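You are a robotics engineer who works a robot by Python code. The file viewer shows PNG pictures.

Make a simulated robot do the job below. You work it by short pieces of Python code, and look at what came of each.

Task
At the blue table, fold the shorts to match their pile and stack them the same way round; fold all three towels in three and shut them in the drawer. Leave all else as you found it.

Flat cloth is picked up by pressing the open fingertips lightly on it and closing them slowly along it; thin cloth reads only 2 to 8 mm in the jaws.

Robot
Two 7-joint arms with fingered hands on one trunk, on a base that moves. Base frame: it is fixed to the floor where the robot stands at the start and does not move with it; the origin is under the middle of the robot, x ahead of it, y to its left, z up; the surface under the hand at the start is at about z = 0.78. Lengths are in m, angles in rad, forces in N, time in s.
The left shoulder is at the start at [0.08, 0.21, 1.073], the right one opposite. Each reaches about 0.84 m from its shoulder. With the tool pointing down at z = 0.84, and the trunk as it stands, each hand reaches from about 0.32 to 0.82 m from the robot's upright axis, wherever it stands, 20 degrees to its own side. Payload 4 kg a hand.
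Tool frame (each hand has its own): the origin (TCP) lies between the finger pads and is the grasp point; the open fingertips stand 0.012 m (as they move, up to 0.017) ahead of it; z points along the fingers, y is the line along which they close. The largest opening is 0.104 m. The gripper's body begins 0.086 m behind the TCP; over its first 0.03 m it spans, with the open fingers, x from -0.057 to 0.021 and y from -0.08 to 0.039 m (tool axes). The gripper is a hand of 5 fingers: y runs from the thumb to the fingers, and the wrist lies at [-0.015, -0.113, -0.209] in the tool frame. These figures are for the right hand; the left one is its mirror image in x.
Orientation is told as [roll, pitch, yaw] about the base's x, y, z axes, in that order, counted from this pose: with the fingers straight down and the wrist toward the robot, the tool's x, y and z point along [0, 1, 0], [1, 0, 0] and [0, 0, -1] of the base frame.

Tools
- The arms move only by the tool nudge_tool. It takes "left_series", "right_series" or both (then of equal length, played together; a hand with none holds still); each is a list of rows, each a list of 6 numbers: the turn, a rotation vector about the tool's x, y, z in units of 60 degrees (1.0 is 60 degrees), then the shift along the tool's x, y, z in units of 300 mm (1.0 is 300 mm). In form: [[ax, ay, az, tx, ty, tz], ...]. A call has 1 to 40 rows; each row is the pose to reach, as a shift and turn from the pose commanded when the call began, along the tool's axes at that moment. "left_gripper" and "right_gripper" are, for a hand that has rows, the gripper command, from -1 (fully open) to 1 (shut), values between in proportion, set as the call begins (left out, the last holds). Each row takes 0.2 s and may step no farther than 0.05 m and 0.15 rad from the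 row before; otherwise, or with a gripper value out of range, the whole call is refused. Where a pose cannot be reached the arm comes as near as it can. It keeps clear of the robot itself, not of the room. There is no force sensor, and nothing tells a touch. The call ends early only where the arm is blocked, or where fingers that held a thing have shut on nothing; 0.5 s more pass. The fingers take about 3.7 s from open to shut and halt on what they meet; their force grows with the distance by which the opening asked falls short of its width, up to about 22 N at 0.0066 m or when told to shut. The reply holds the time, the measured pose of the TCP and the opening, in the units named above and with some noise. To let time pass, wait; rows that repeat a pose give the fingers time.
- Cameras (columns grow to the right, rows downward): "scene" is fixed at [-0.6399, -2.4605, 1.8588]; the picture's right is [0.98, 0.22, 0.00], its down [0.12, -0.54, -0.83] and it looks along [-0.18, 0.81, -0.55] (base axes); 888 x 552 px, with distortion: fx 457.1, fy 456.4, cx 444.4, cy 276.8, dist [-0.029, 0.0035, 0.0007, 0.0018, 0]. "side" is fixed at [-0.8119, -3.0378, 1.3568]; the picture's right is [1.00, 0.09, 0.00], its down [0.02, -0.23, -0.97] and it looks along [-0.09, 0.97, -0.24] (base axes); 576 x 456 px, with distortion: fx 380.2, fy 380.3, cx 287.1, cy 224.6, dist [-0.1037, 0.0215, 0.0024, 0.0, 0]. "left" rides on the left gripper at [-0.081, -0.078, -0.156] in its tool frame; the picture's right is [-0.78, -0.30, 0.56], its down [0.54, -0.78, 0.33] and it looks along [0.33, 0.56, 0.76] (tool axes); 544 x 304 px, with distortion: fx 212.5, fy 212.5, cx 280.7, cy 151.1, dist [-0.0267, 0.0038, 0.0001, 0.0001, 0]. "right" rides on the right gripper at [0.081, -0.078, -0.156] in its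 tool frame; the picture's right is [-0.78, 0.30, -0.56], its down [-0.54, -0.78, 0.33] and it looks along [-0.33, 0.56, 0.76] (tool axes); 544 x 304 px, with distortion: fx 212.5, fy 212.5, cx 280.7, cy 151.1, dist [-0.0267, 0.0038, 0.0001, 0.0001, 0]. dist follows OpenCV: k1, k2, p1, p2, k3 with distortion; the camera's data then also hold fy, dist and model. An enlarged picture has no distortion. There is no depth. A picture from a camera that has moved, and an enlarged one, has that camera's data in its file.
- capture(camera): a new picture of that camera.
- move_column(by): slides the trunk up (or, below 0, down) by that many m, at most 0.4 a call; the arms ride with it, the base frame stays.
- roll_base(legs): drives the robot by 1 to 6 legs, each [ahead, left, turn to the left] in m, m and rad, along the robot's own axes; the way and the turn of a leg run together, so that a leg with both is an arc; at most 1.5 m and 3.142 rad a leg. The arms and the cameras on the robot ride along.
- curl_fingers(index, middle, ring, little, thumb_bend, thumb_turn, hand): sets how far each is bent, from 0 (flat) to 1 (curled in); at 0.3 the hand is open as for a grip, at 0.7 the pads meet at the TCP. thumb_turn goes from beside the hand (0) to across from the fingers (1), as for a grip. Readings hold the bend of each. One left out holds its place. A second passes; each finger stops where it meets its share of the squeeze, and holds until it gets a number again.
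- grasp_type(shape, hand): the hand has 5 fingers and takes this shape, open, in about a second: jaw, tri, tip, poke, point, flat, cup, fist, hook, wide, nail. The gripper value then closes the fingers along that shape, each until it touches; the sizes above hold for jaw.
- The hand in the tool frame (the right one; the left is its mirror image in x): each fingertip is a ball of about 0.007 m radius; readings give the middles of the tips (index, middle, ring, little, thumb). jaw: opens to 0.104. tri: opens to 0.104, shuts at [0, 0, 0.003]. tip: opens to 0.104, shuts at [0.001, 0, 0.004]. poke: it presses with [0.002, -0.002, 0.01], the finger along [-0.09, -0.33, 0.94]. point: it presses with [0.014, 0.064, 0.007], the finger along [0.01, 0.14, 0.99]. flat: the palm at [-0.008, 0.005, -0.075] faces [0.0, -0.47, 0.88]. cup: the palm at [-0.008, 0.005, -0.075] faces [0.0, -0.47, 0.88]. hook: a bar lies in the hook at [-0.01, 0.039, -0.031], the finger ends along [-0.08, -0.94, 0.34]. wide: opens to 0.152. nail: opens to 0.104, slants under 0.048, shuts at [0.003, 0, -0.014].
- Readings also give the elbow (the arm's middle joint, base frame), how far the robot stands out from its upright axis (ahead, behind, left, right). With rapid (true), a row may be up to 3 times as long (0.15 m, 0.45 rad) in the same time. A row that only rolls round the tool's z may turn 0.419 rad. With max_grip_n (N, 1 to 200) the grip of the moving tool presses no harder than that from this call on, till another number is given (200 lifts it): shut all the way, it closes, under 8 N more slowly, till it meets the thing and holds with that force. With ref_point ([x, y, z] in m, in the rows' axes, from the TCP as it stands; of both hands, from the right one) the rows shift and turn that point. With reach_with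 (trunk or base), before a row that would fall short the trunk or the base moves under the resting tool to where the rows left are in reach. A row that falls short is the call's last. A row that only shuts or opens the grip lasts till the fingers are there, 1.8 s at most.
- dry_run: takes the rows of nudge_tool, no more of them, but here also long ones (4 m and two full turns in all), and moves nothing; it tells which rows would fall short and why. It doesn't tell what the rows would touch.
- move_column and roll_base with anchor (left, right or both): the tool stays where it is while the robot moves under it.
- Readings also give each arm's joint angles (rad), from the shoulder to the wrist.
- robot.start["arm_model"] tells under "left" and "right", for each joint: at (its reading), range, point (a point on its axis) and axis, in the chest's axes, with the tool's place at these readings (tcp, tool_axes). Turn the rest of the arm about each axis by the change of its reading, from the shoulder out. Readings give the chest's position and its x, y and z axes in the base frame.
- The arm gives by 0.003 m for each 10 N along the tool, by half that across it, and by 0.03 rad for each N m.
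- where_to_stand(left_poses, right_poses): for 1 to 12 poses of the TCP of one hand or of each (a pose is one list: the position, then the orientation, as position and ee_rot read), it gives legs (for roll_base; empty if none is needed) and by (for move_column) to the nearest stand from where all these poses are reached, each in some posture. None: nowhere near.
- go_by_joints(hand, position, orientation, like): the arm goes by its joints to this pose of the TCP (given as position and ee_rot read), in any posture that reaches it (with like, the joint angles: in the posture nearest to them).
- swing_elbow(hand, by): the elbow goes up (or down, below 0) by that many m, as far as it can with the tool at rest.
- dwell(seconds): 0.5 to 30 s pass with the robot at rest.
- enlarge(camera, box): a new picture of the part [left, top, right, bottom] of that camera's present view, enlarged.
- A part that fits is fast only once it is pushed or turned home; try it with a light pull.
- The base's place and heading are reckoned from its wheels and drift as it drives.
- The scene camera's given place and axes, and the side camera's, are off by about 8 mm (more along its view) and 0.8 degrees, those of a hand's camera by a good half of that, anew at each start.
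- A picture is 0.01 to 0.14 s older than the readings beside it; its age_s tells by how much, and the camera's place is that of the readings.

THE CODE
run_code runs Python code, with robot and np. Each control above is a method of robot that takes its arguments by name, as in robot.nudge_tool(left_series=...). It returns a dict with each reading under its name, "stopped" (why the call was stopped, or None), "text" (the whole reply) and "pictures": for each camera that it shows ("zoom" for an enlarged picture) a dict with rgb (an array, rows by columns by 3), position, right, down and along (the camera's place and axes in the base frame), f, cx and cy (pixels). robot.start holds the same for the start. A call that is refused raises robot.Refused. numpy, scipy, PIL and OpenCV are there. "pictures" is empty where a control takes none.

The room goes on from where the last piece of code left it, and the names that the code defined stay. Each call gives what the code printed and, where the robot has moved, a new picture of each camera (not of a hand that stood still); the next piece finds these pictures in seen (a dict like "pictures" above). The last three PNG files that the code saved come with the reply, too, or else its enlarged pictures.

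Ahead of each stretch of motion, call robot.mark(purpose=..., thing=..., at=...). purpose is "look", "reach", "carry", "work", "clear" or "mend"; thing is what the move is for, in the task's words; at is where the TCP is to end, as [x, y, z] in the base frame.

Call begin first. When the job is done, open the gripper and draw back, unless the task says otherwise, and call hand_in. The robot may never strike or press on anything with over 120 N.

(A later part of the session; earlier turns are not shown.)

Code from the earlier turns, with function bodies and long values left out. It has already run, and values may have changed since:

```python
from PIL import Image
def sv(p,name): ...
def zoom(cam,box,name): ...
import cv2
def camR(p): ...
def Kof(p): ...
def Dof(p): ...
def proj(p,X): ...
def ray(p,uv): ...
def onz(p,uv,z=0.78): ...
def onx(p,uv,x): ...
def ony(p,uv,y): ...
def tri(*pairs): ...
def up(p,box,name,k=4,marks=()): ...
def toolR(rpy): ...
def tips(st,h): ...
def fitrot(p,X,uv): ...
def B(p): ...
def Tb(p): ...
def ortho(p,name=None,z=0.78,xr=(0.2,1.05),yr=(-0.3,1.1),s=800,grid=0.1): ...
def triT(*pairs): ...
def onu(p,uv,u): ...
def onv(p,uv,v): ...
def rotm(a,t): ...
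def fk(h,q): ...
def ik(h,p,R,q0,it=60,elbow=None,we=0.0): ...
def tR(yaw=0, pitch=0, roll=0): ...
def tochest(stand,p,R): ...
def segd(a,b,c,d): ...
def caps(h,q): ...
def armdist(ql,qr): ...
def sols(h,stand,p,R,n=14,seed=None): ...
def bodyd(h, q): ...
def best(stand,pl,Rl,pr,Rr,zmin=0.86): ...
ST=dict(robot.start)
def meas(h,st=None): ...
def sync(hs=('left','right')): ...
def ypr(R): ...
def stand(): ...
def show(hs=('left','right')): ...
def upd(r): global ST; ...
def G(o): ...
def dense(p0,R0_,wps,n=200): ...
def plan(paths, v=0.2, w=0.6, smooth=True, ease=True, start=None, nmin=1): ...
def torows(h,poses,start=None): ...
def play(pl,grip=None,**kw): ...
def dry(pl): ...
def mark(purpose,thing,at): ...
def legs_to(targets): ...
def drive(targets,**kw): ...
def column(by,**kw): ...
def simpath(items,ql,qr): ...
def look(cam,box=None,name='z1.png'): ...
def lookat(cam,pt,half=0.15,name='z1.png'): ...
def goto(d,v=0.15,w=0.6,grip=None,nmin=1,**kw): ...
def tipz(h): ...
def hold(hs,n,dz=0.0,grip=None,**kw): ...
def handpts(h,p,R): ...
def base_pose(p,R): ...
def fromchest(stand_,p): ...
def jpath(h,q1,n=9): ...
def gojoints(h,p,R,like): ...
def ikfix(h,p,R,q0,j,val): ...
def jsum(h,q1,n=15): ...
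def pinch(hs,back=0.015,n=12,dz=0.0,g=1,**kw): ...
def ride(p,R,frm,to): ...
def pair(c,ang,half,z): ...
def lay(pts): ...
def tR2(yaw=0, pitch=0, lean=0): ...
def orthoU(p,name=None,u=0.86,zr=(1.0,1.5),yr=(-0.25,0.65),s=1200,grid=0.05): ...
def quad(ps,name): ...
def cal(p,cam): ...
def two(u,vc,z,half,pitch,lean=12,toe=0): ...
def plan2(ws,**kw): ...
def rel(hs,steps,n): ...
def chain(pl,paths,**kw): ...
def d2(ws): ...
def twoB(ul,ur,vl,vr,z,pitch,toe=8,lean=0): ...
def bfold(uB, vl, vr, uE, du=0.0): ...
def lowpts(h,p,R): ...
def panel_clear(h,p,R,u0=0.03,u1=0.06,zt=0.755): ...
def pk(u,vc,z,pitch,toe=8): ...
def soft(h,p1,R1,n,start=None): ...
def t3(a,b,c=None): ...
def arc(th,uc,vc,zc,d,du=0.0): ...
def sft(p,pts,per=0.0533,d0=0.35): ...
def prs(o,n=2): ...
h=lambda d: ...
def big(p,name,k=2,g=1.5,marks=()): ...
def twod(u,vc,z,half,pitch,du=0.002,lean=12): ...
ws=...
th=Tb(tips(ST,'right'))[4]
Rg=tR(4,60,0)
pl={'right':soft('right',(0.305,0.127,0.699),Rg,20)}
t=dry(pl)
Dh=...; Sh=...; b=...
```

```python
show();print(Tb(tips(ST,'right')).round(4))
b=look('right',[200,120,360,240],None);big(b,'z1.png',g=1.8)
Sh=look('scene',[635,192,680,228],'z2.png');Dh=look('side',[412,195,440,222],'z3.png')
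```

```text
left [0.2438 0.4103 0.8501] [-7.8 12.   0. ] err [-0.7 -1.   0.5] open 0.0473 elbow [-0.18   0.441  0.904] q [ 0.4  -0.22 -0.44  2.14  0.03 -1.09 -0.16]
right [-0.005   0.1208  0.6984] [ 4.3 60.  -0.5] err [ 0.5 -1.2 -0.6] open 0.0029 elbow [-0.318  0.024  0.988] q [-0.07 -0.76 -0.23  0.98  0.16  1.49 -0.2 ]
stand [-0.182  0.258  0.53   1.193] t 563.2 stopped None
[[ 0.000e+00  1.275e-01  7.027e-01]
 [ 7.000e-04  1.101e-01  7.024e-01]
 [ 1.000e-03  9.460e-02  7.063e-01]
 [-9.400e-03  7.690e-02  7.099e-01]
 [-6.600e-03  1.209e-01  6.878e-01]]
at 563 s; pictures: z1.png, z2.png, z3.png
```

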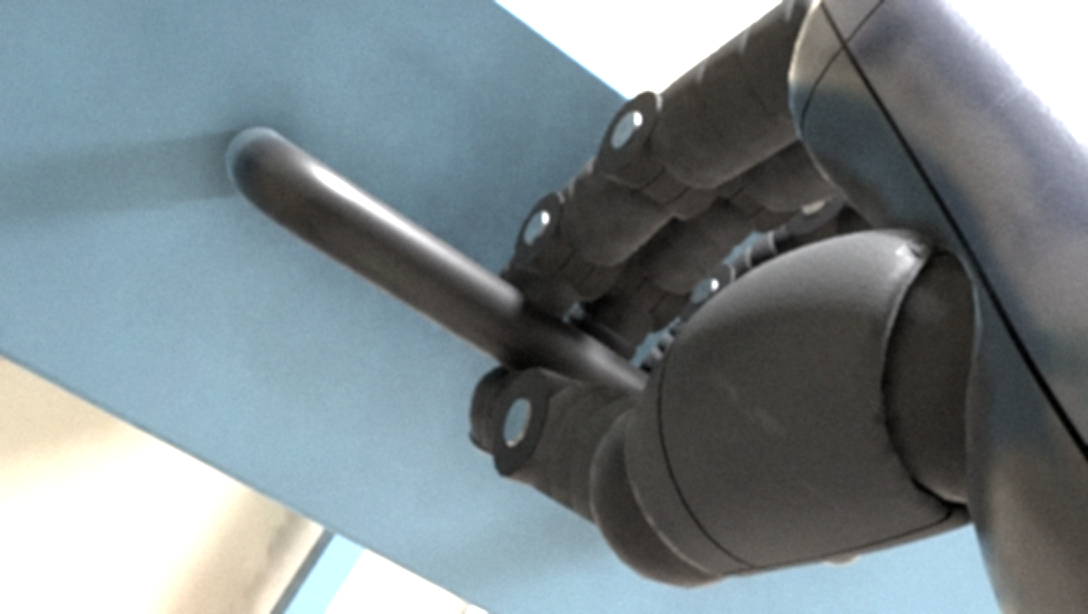

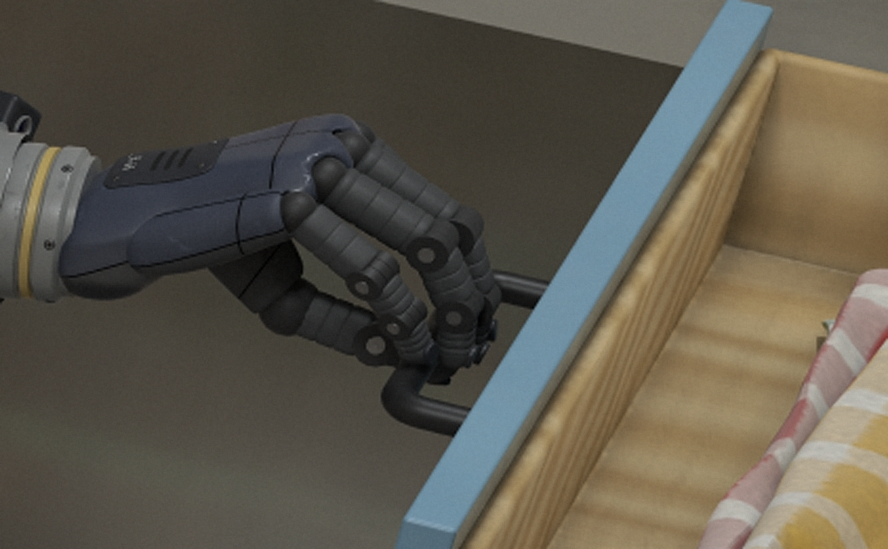

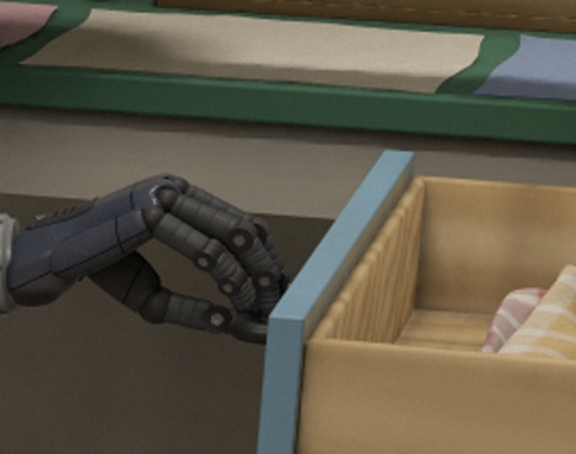

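```python
mark('work','drawer',(0.324,0.126,0.699))
pl={'right':soft('right',(0.305,0.126,0.699),Rg,20)}
play(pl);show()
b=look('right',[200,120,360,240],None);big(b,'z1.png',g=1.8)
Sh=look('scene',[690,205,750,265],'z2.png');Dh=look('side',[450,198,485,232],'z3.png')
```

```text
left [0.2439 0.4109 0.8499] [-7.8 12.   0. ] err [-0.6 -0.4  0.3] open 0.0473 elbow [-0.18   0.441  0.904] q [ 0.4  -0.22 -0.44  2.14  0.03 -1.09 -0.16]
right [0.3015 0.1285 0.6981] [ 5.4 59.8 -1.5] err [-3.5  2.5 -0.9] open 0.0021 elbow [-0.158  0.039  0.899] q [-0.04 -0.14 -0.18  0.94  0.2   0.9  -0.18]
stand [-0.182  0.258  0.53   1.193] t 567.5 stopped None
at 568 s; pictures: scene, right, side, z1.png, z2.png, z3.png
```

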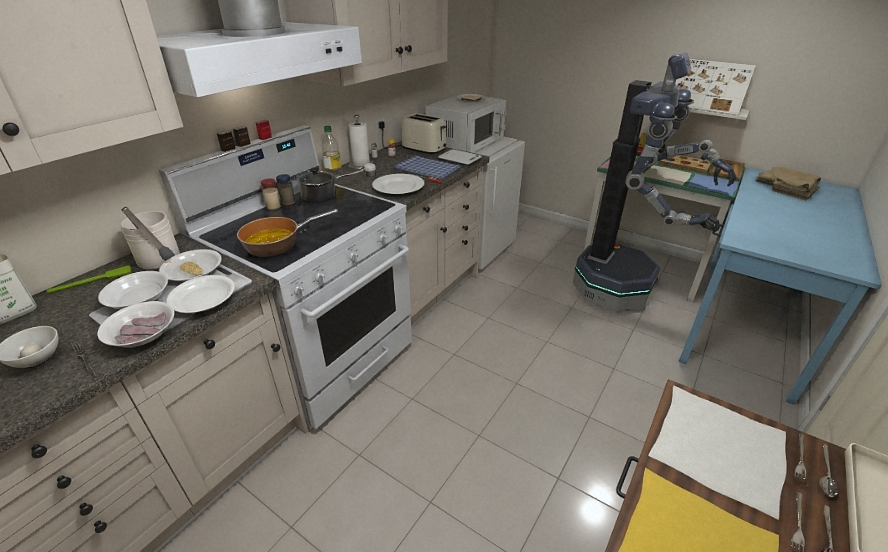

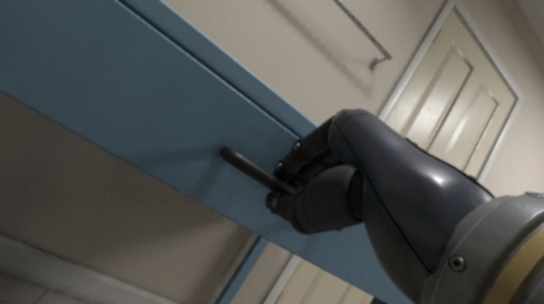

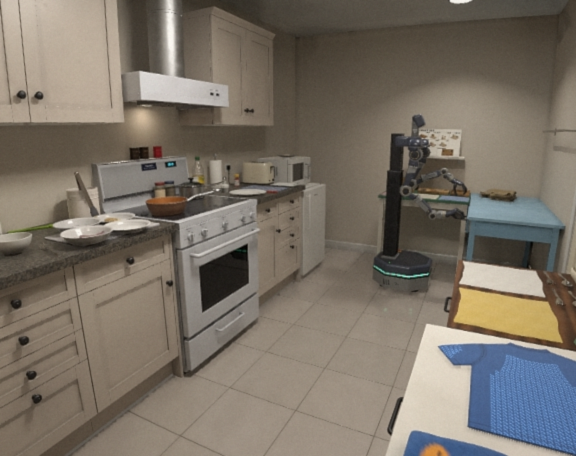

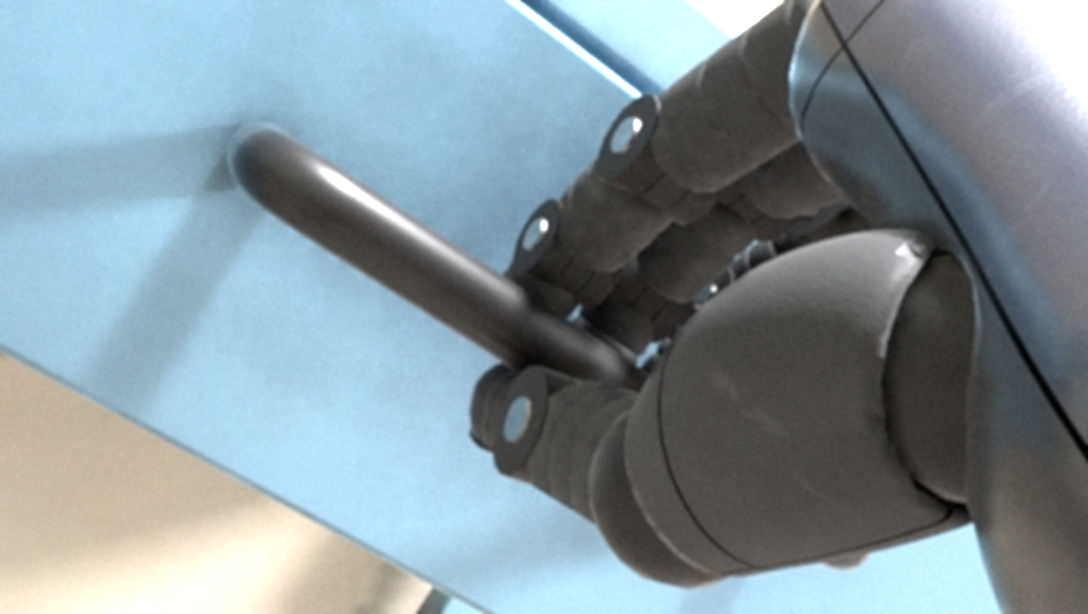

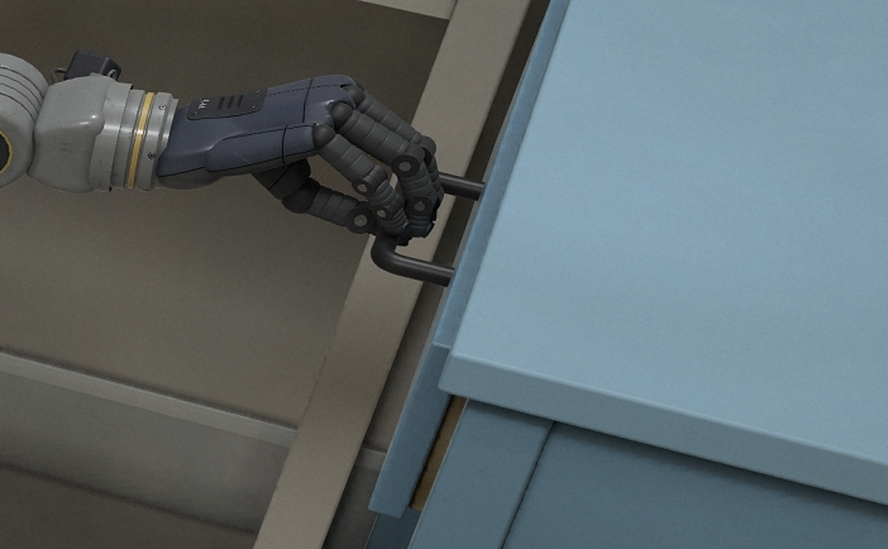

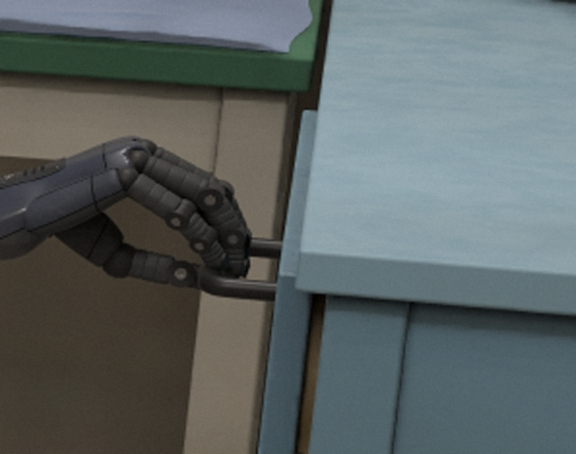

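```python
pl={'right':soft('right',(0.332,0.130,0.699),Rg,7)}
play(pl);show()
Sh=look('scene',[690,205,750,265],'z2.png');Dh=look('side',[450,198,485,232],'z3.png')
b=look('right',None,None);big(b,'z1.png',g=1.6)
```

```text
left [0.2438 0.4103 0.8501] [-7.8 12.   0. ] err [-0.7 -1.   0.5] open 0.0473 elbow [-0.18   0.441  0.904] q [ 0.4  -0.22 -0.44  2.14  0.03 -1.09 -0.16]
right [0.3281 0.1299 0.6981] [ 5.3 59.9 -1.5] err [-3.9 -0.1 -0.9] open 0.0013 elbow [-0.135  0.039  0.895] q [-0.04 -0.05 -0.19  0.88  0.22  0.88 -0.19]
stand [-0.182  0.258  0.53   1.193] t 569.1 stopped None
at 569 s; pictures: scene, right, side, z2.png, z3.png, z1.png
```

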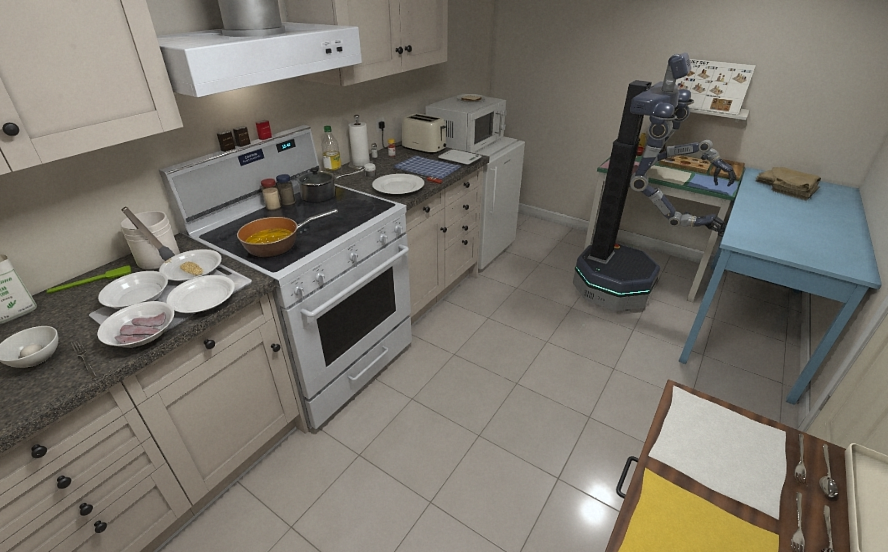

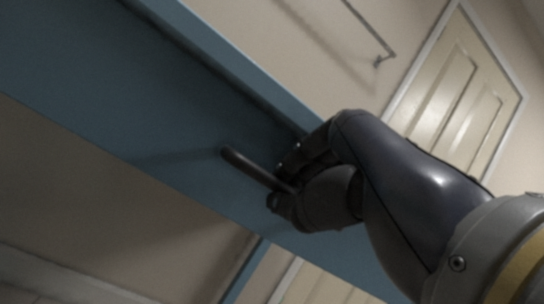

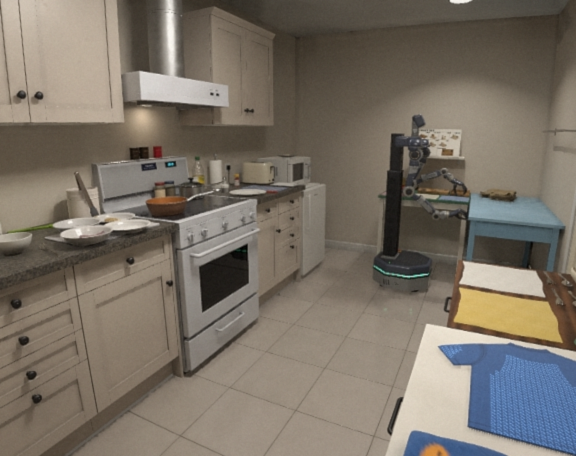

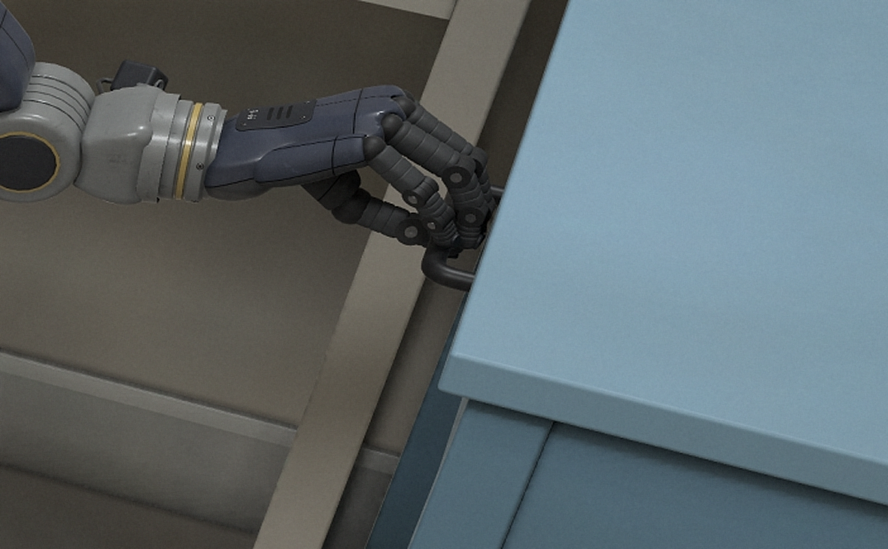

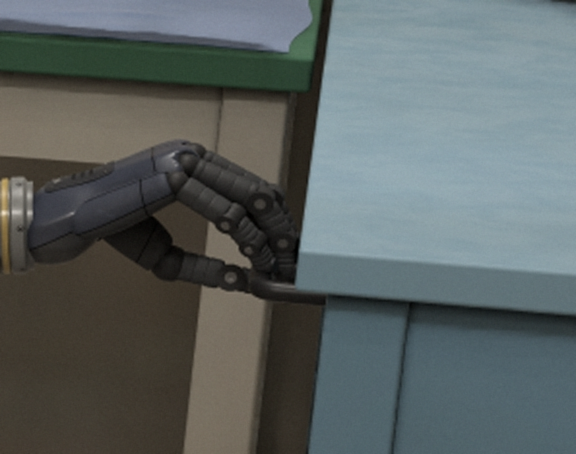

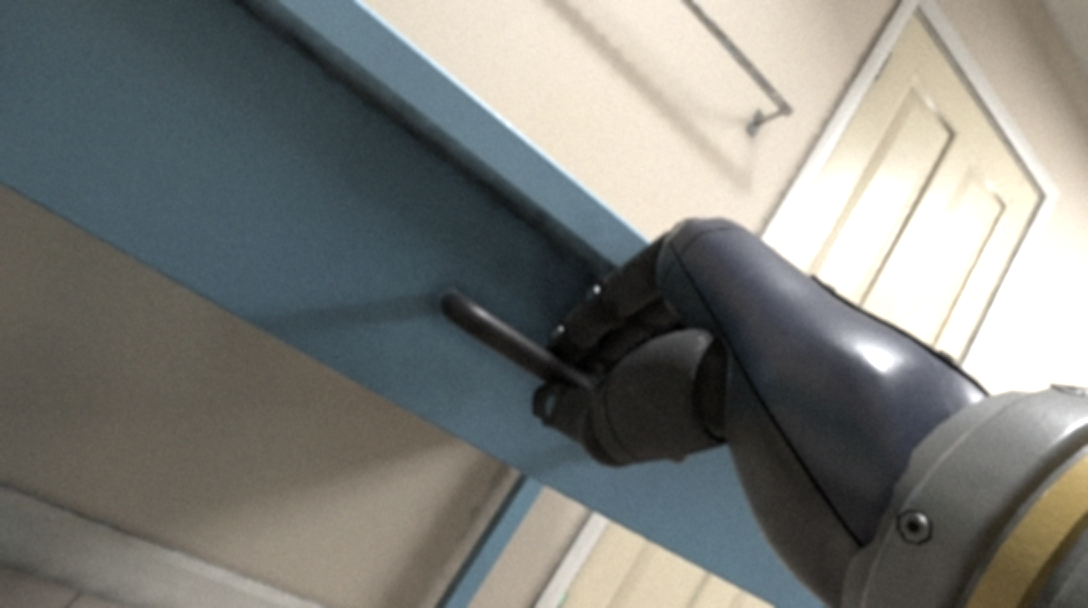

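```python
print('bar near end before',onv(Sh,(431,268),0.056-0.013),onv(Dh,(257,287),0.056))
play({'right':soft('right',(0.3355,0.130,0.699),Rg,3)});show()
Sh2=look('scene',[690,205,750,265],'z2.png');Dh2=look('side',[450,198,485,232],'z3.png')
def shift(A,Bm,box):
    x0,y0,x1,y1=box
    a=cv2.cvtColor(np.asarray(A['rgb']).astype(np.uint8),cv2.COLOR_RGB2GRAY).astype(np.float32);b=cv2.cvtColor(np.asarray(Bm['rgb']).astype(np.uint8),cv2.COLOR_RGB2GRAY).astype(np.float32)
    r=cv2.matchTemplate(b[y0-10:y1+10,x0-10:x1+10],a[y0:y1,x0:x1],cv2.TM_CCOEFF_NORMED);_,m,_,l=cv2.minMaxLoc(r);return l[0]-10,l[1]-10,round(m,3)
print('handle shift px',shift(Sh,Sh2,(418,258,455,295)),'wrist shift px',shift(Sh,Sh2,(150,90,260,200)))
```

```text
bar near end before [0.319 0.043 0.707] [0.32  0.056 0.697]
left [0.2437 0.4104 0.8501] [-7.8 12.   0. ] err [-0.8 -1.   0.5] open 0.0473 elbow [-0.18   0.441  0.904] q [ 0.4  -0.22 -0.44  2.14  0.03 -1.09 -0.16]
right [0.331  0.13   0.6974] [ 5.3 59.8 -1.7] err [-4.5 -0.  -1.6] open 0.0017 elbow [-0.132  0.04   0.894] q [-0.05 -0.04 -0.2   0.87  0.23  0.88 -0.19]
stand [-0.182  0.258  0.53   1.193] t 570.2 stopped None
handle shift px (0, 0, 0.99) wrist shift px (5, 2, 0.977)
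at 570 s; pictures: scene, side, z2.png, z3.png
```

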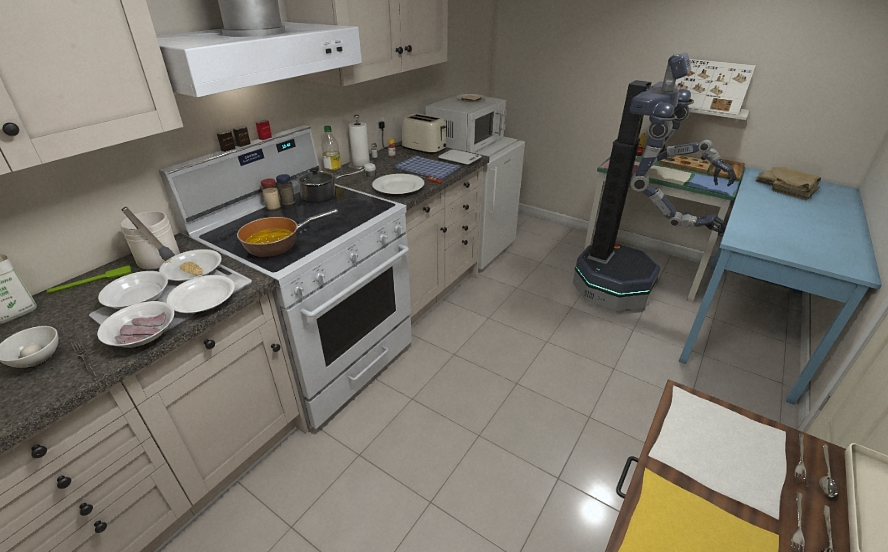

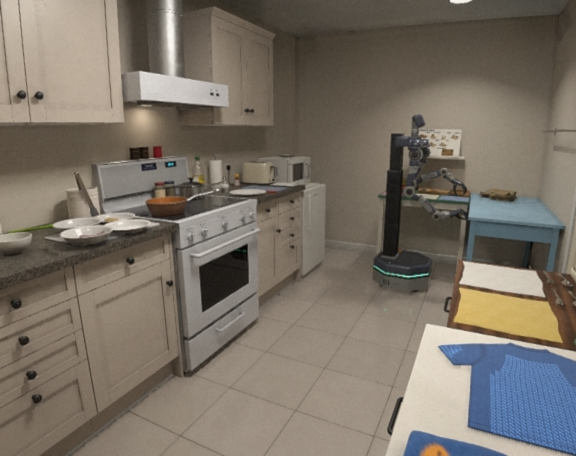

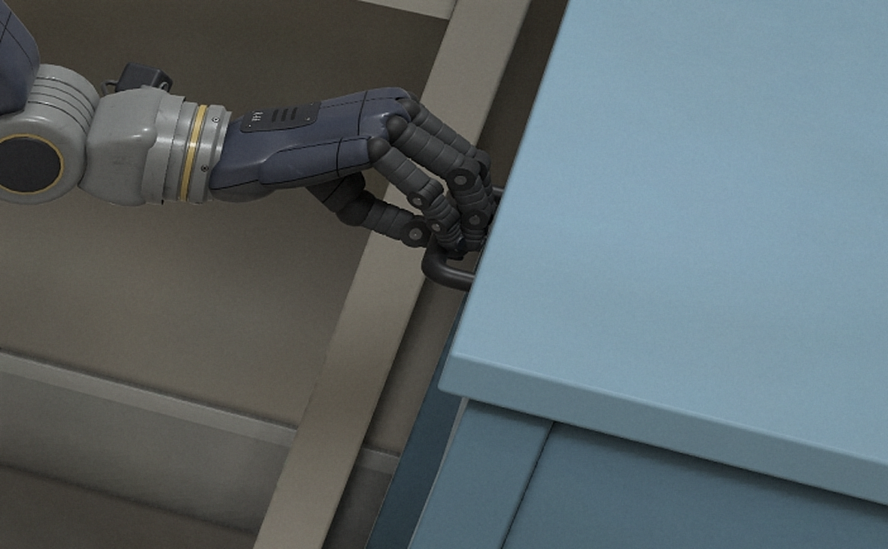

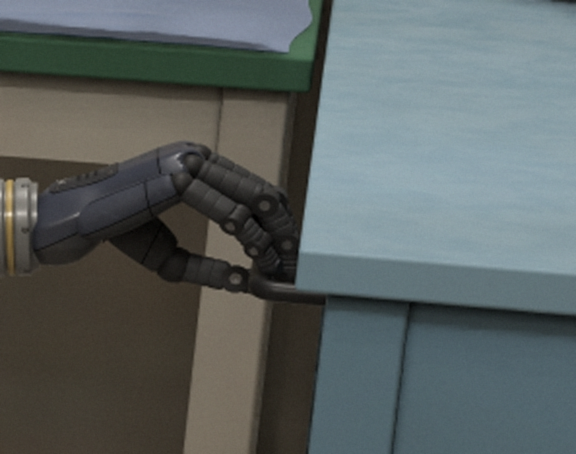

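```python
mark('clear','drawer',(0.19,0.105,0.785))
p=np.array([0.329,0.130,0.698])
pl={'right':[(np.array([0.332,0.130,0.698]),Rg)]+[(p,Rg)]*5}
play(pl,grip={'right':G(0.034)},max_grip_n=200)
print('opening',ST['right_opening'])
pl=plan({'right':[((0.305,0.128,0.708),tR(5,59,0)),((0.28,0.124,0.721),tR(6,58,0)),((0.245,0.114,0.743),tR(8,51,0)),((0.19,0.105,0.785),tR(8,42,0))]},v=0.1,w=0.5)
t=dry(pl);print(t[:80])
if ST['right_opening']>0.028 and t.startswith('every'):
    play(pl);show()
    Sh3=look('scene',[690,205,750,265],'z2.png');print('handle shift px',shift(Sh2,Sh3,(418,262,455,295)))
    A=look('scene',[590,120,880,330],'z1.png');Dz=look('side',[400,170,570,290],'z3.png')
```

```text
opening 0.0338
every row is in reach
right fingertips at the last pose, as now bent (base frame
left [0.2438 0.4102 0.8501] [-7.8 12.   0. ] err [-0.6 -1.1  0.5] open 0.0473 elbow [-0.18   0.441  0.904] q [ 0.4  -0.22 -0.44  2.14  0.03 -1.09 -0.16]
right [0.1891 0.1041 0.7849] [ 8.  42.   0.1] err [-0.9 -0.9 -0.1] open 0.0344 elbow [-0.306  0.017  0.978] q [-0.13 -0.71 -0.01  1.82  0.02  0.26 -0.02]
stand [-0.182  0.258  0.53   1.193] t 574.1 stopped None
handle shift px (0, 0, 0.99)
at 574 s; pictures: scene, right, side, z2.png, z1.png, z3.png
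```

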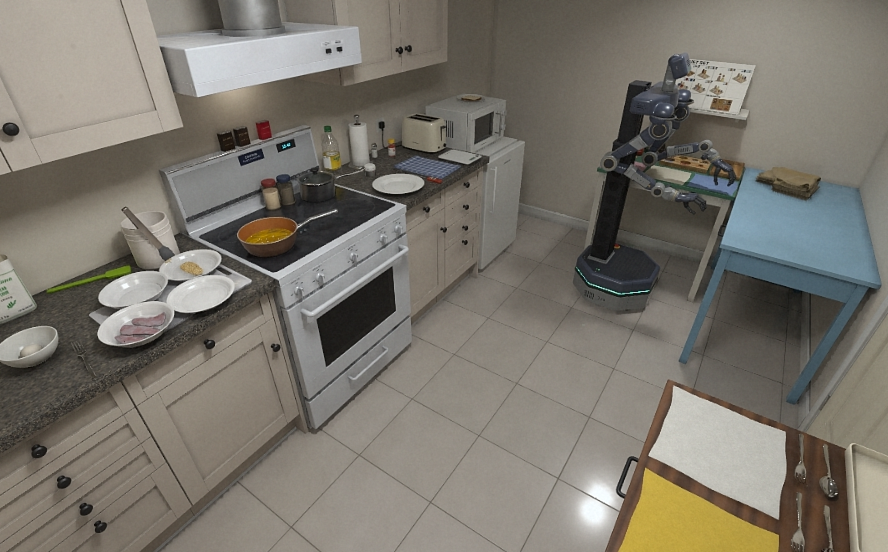

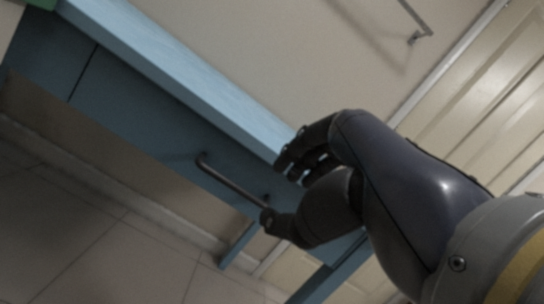

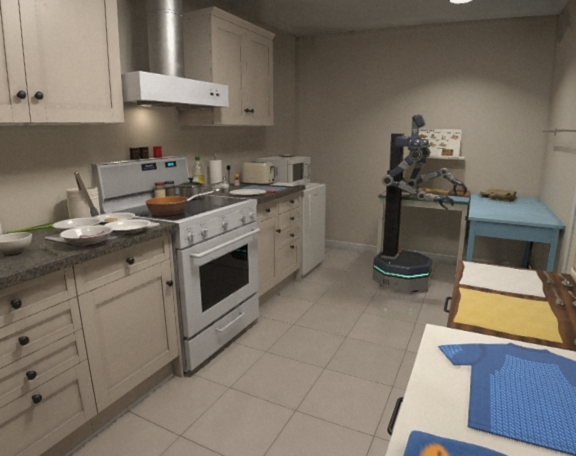

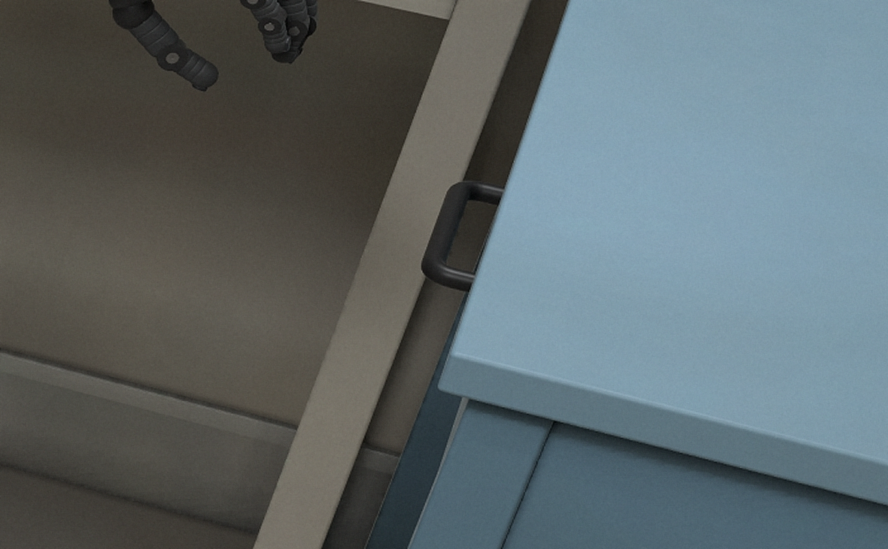

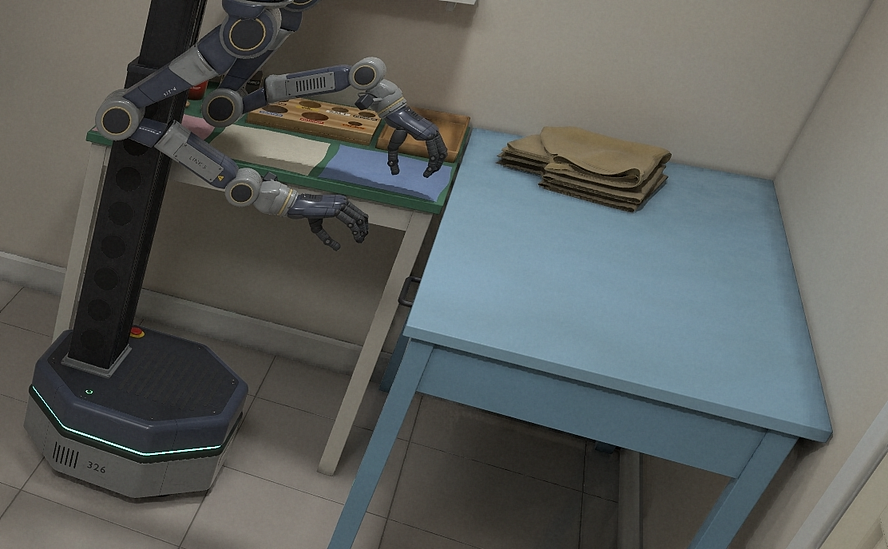

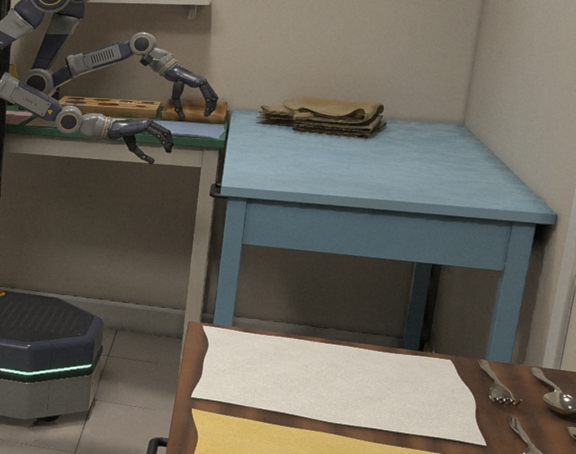

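```python
s0=np.asarray(robot.start['pictures']['scene']['rgb']).astype(np.uint8);s1=np.asarray(look('scene',None,None)['rgb']).astype(np.uint8)
c=lambda im:cv2.resize(im[40:330,570:888],None,fx=2,fy=2,interpolation=cv2.INTER_CUBIC)
Image.fromarray(np.hstack([c(s0),c(s1)])).save('z1.png')
d=cv2.GaussianBlur(np.abs(s0.astype(float)-s1.astype(float)).max(2),(0,0),1.0)
Image.fromarray(np.clip(d*5,0,255).astype(np.uint8)).save('z2.png')
P=look('scene',[748,155,830,205],'z3.png')
```

```text
at 574 s; pictures: z1.png, z2.png, z3.png
```

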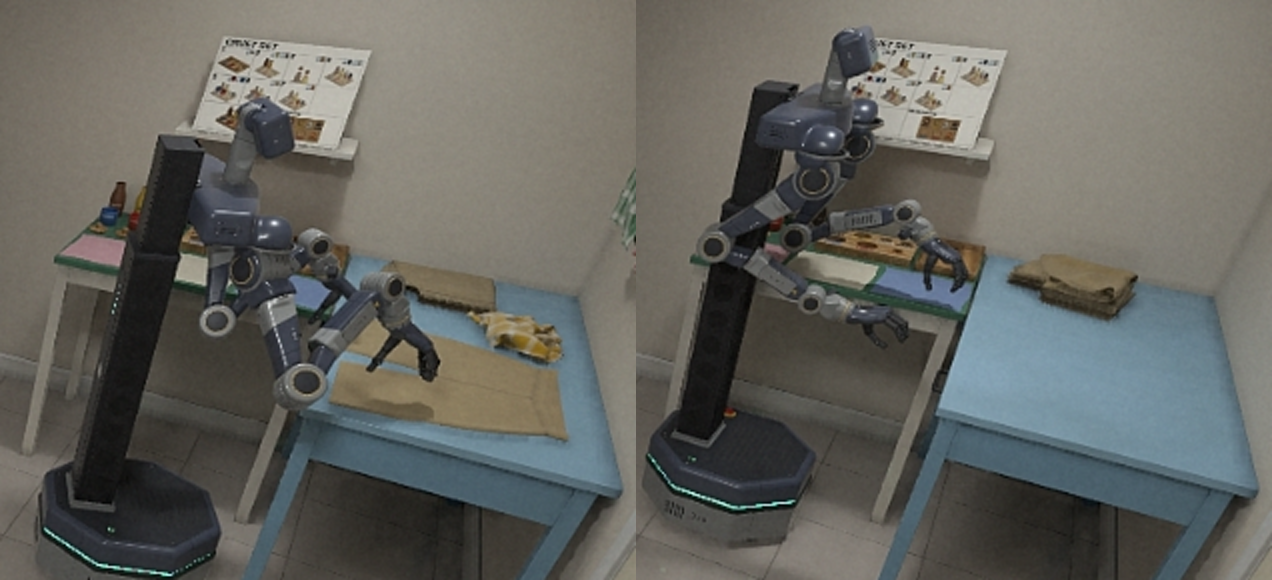

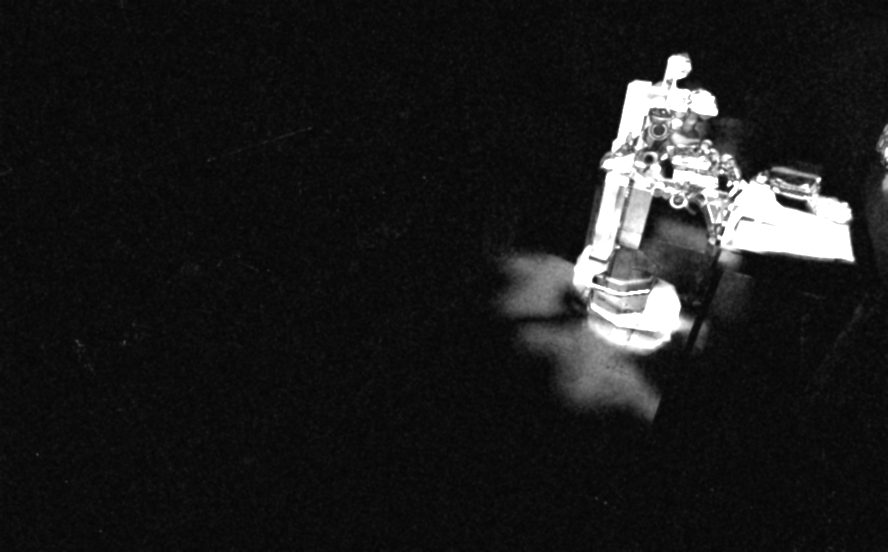

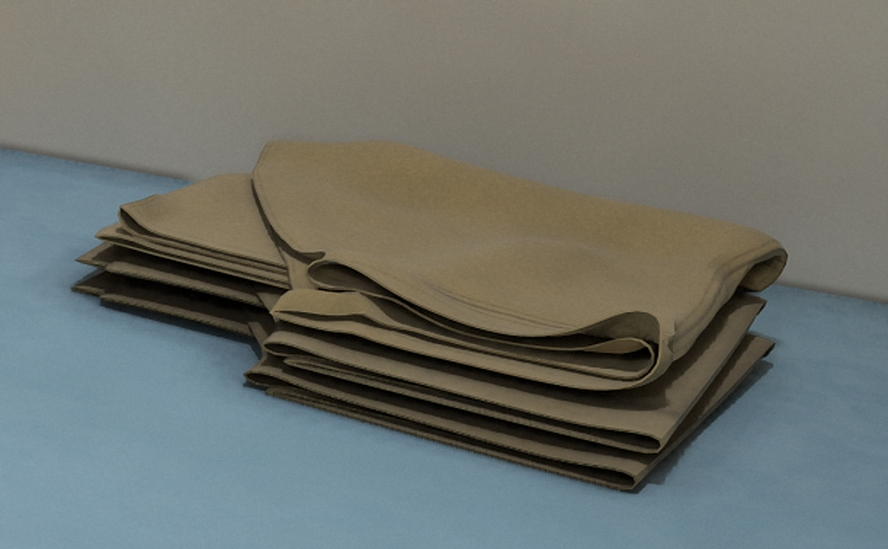

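Request:
hand_in()

```text
Handed in.
```

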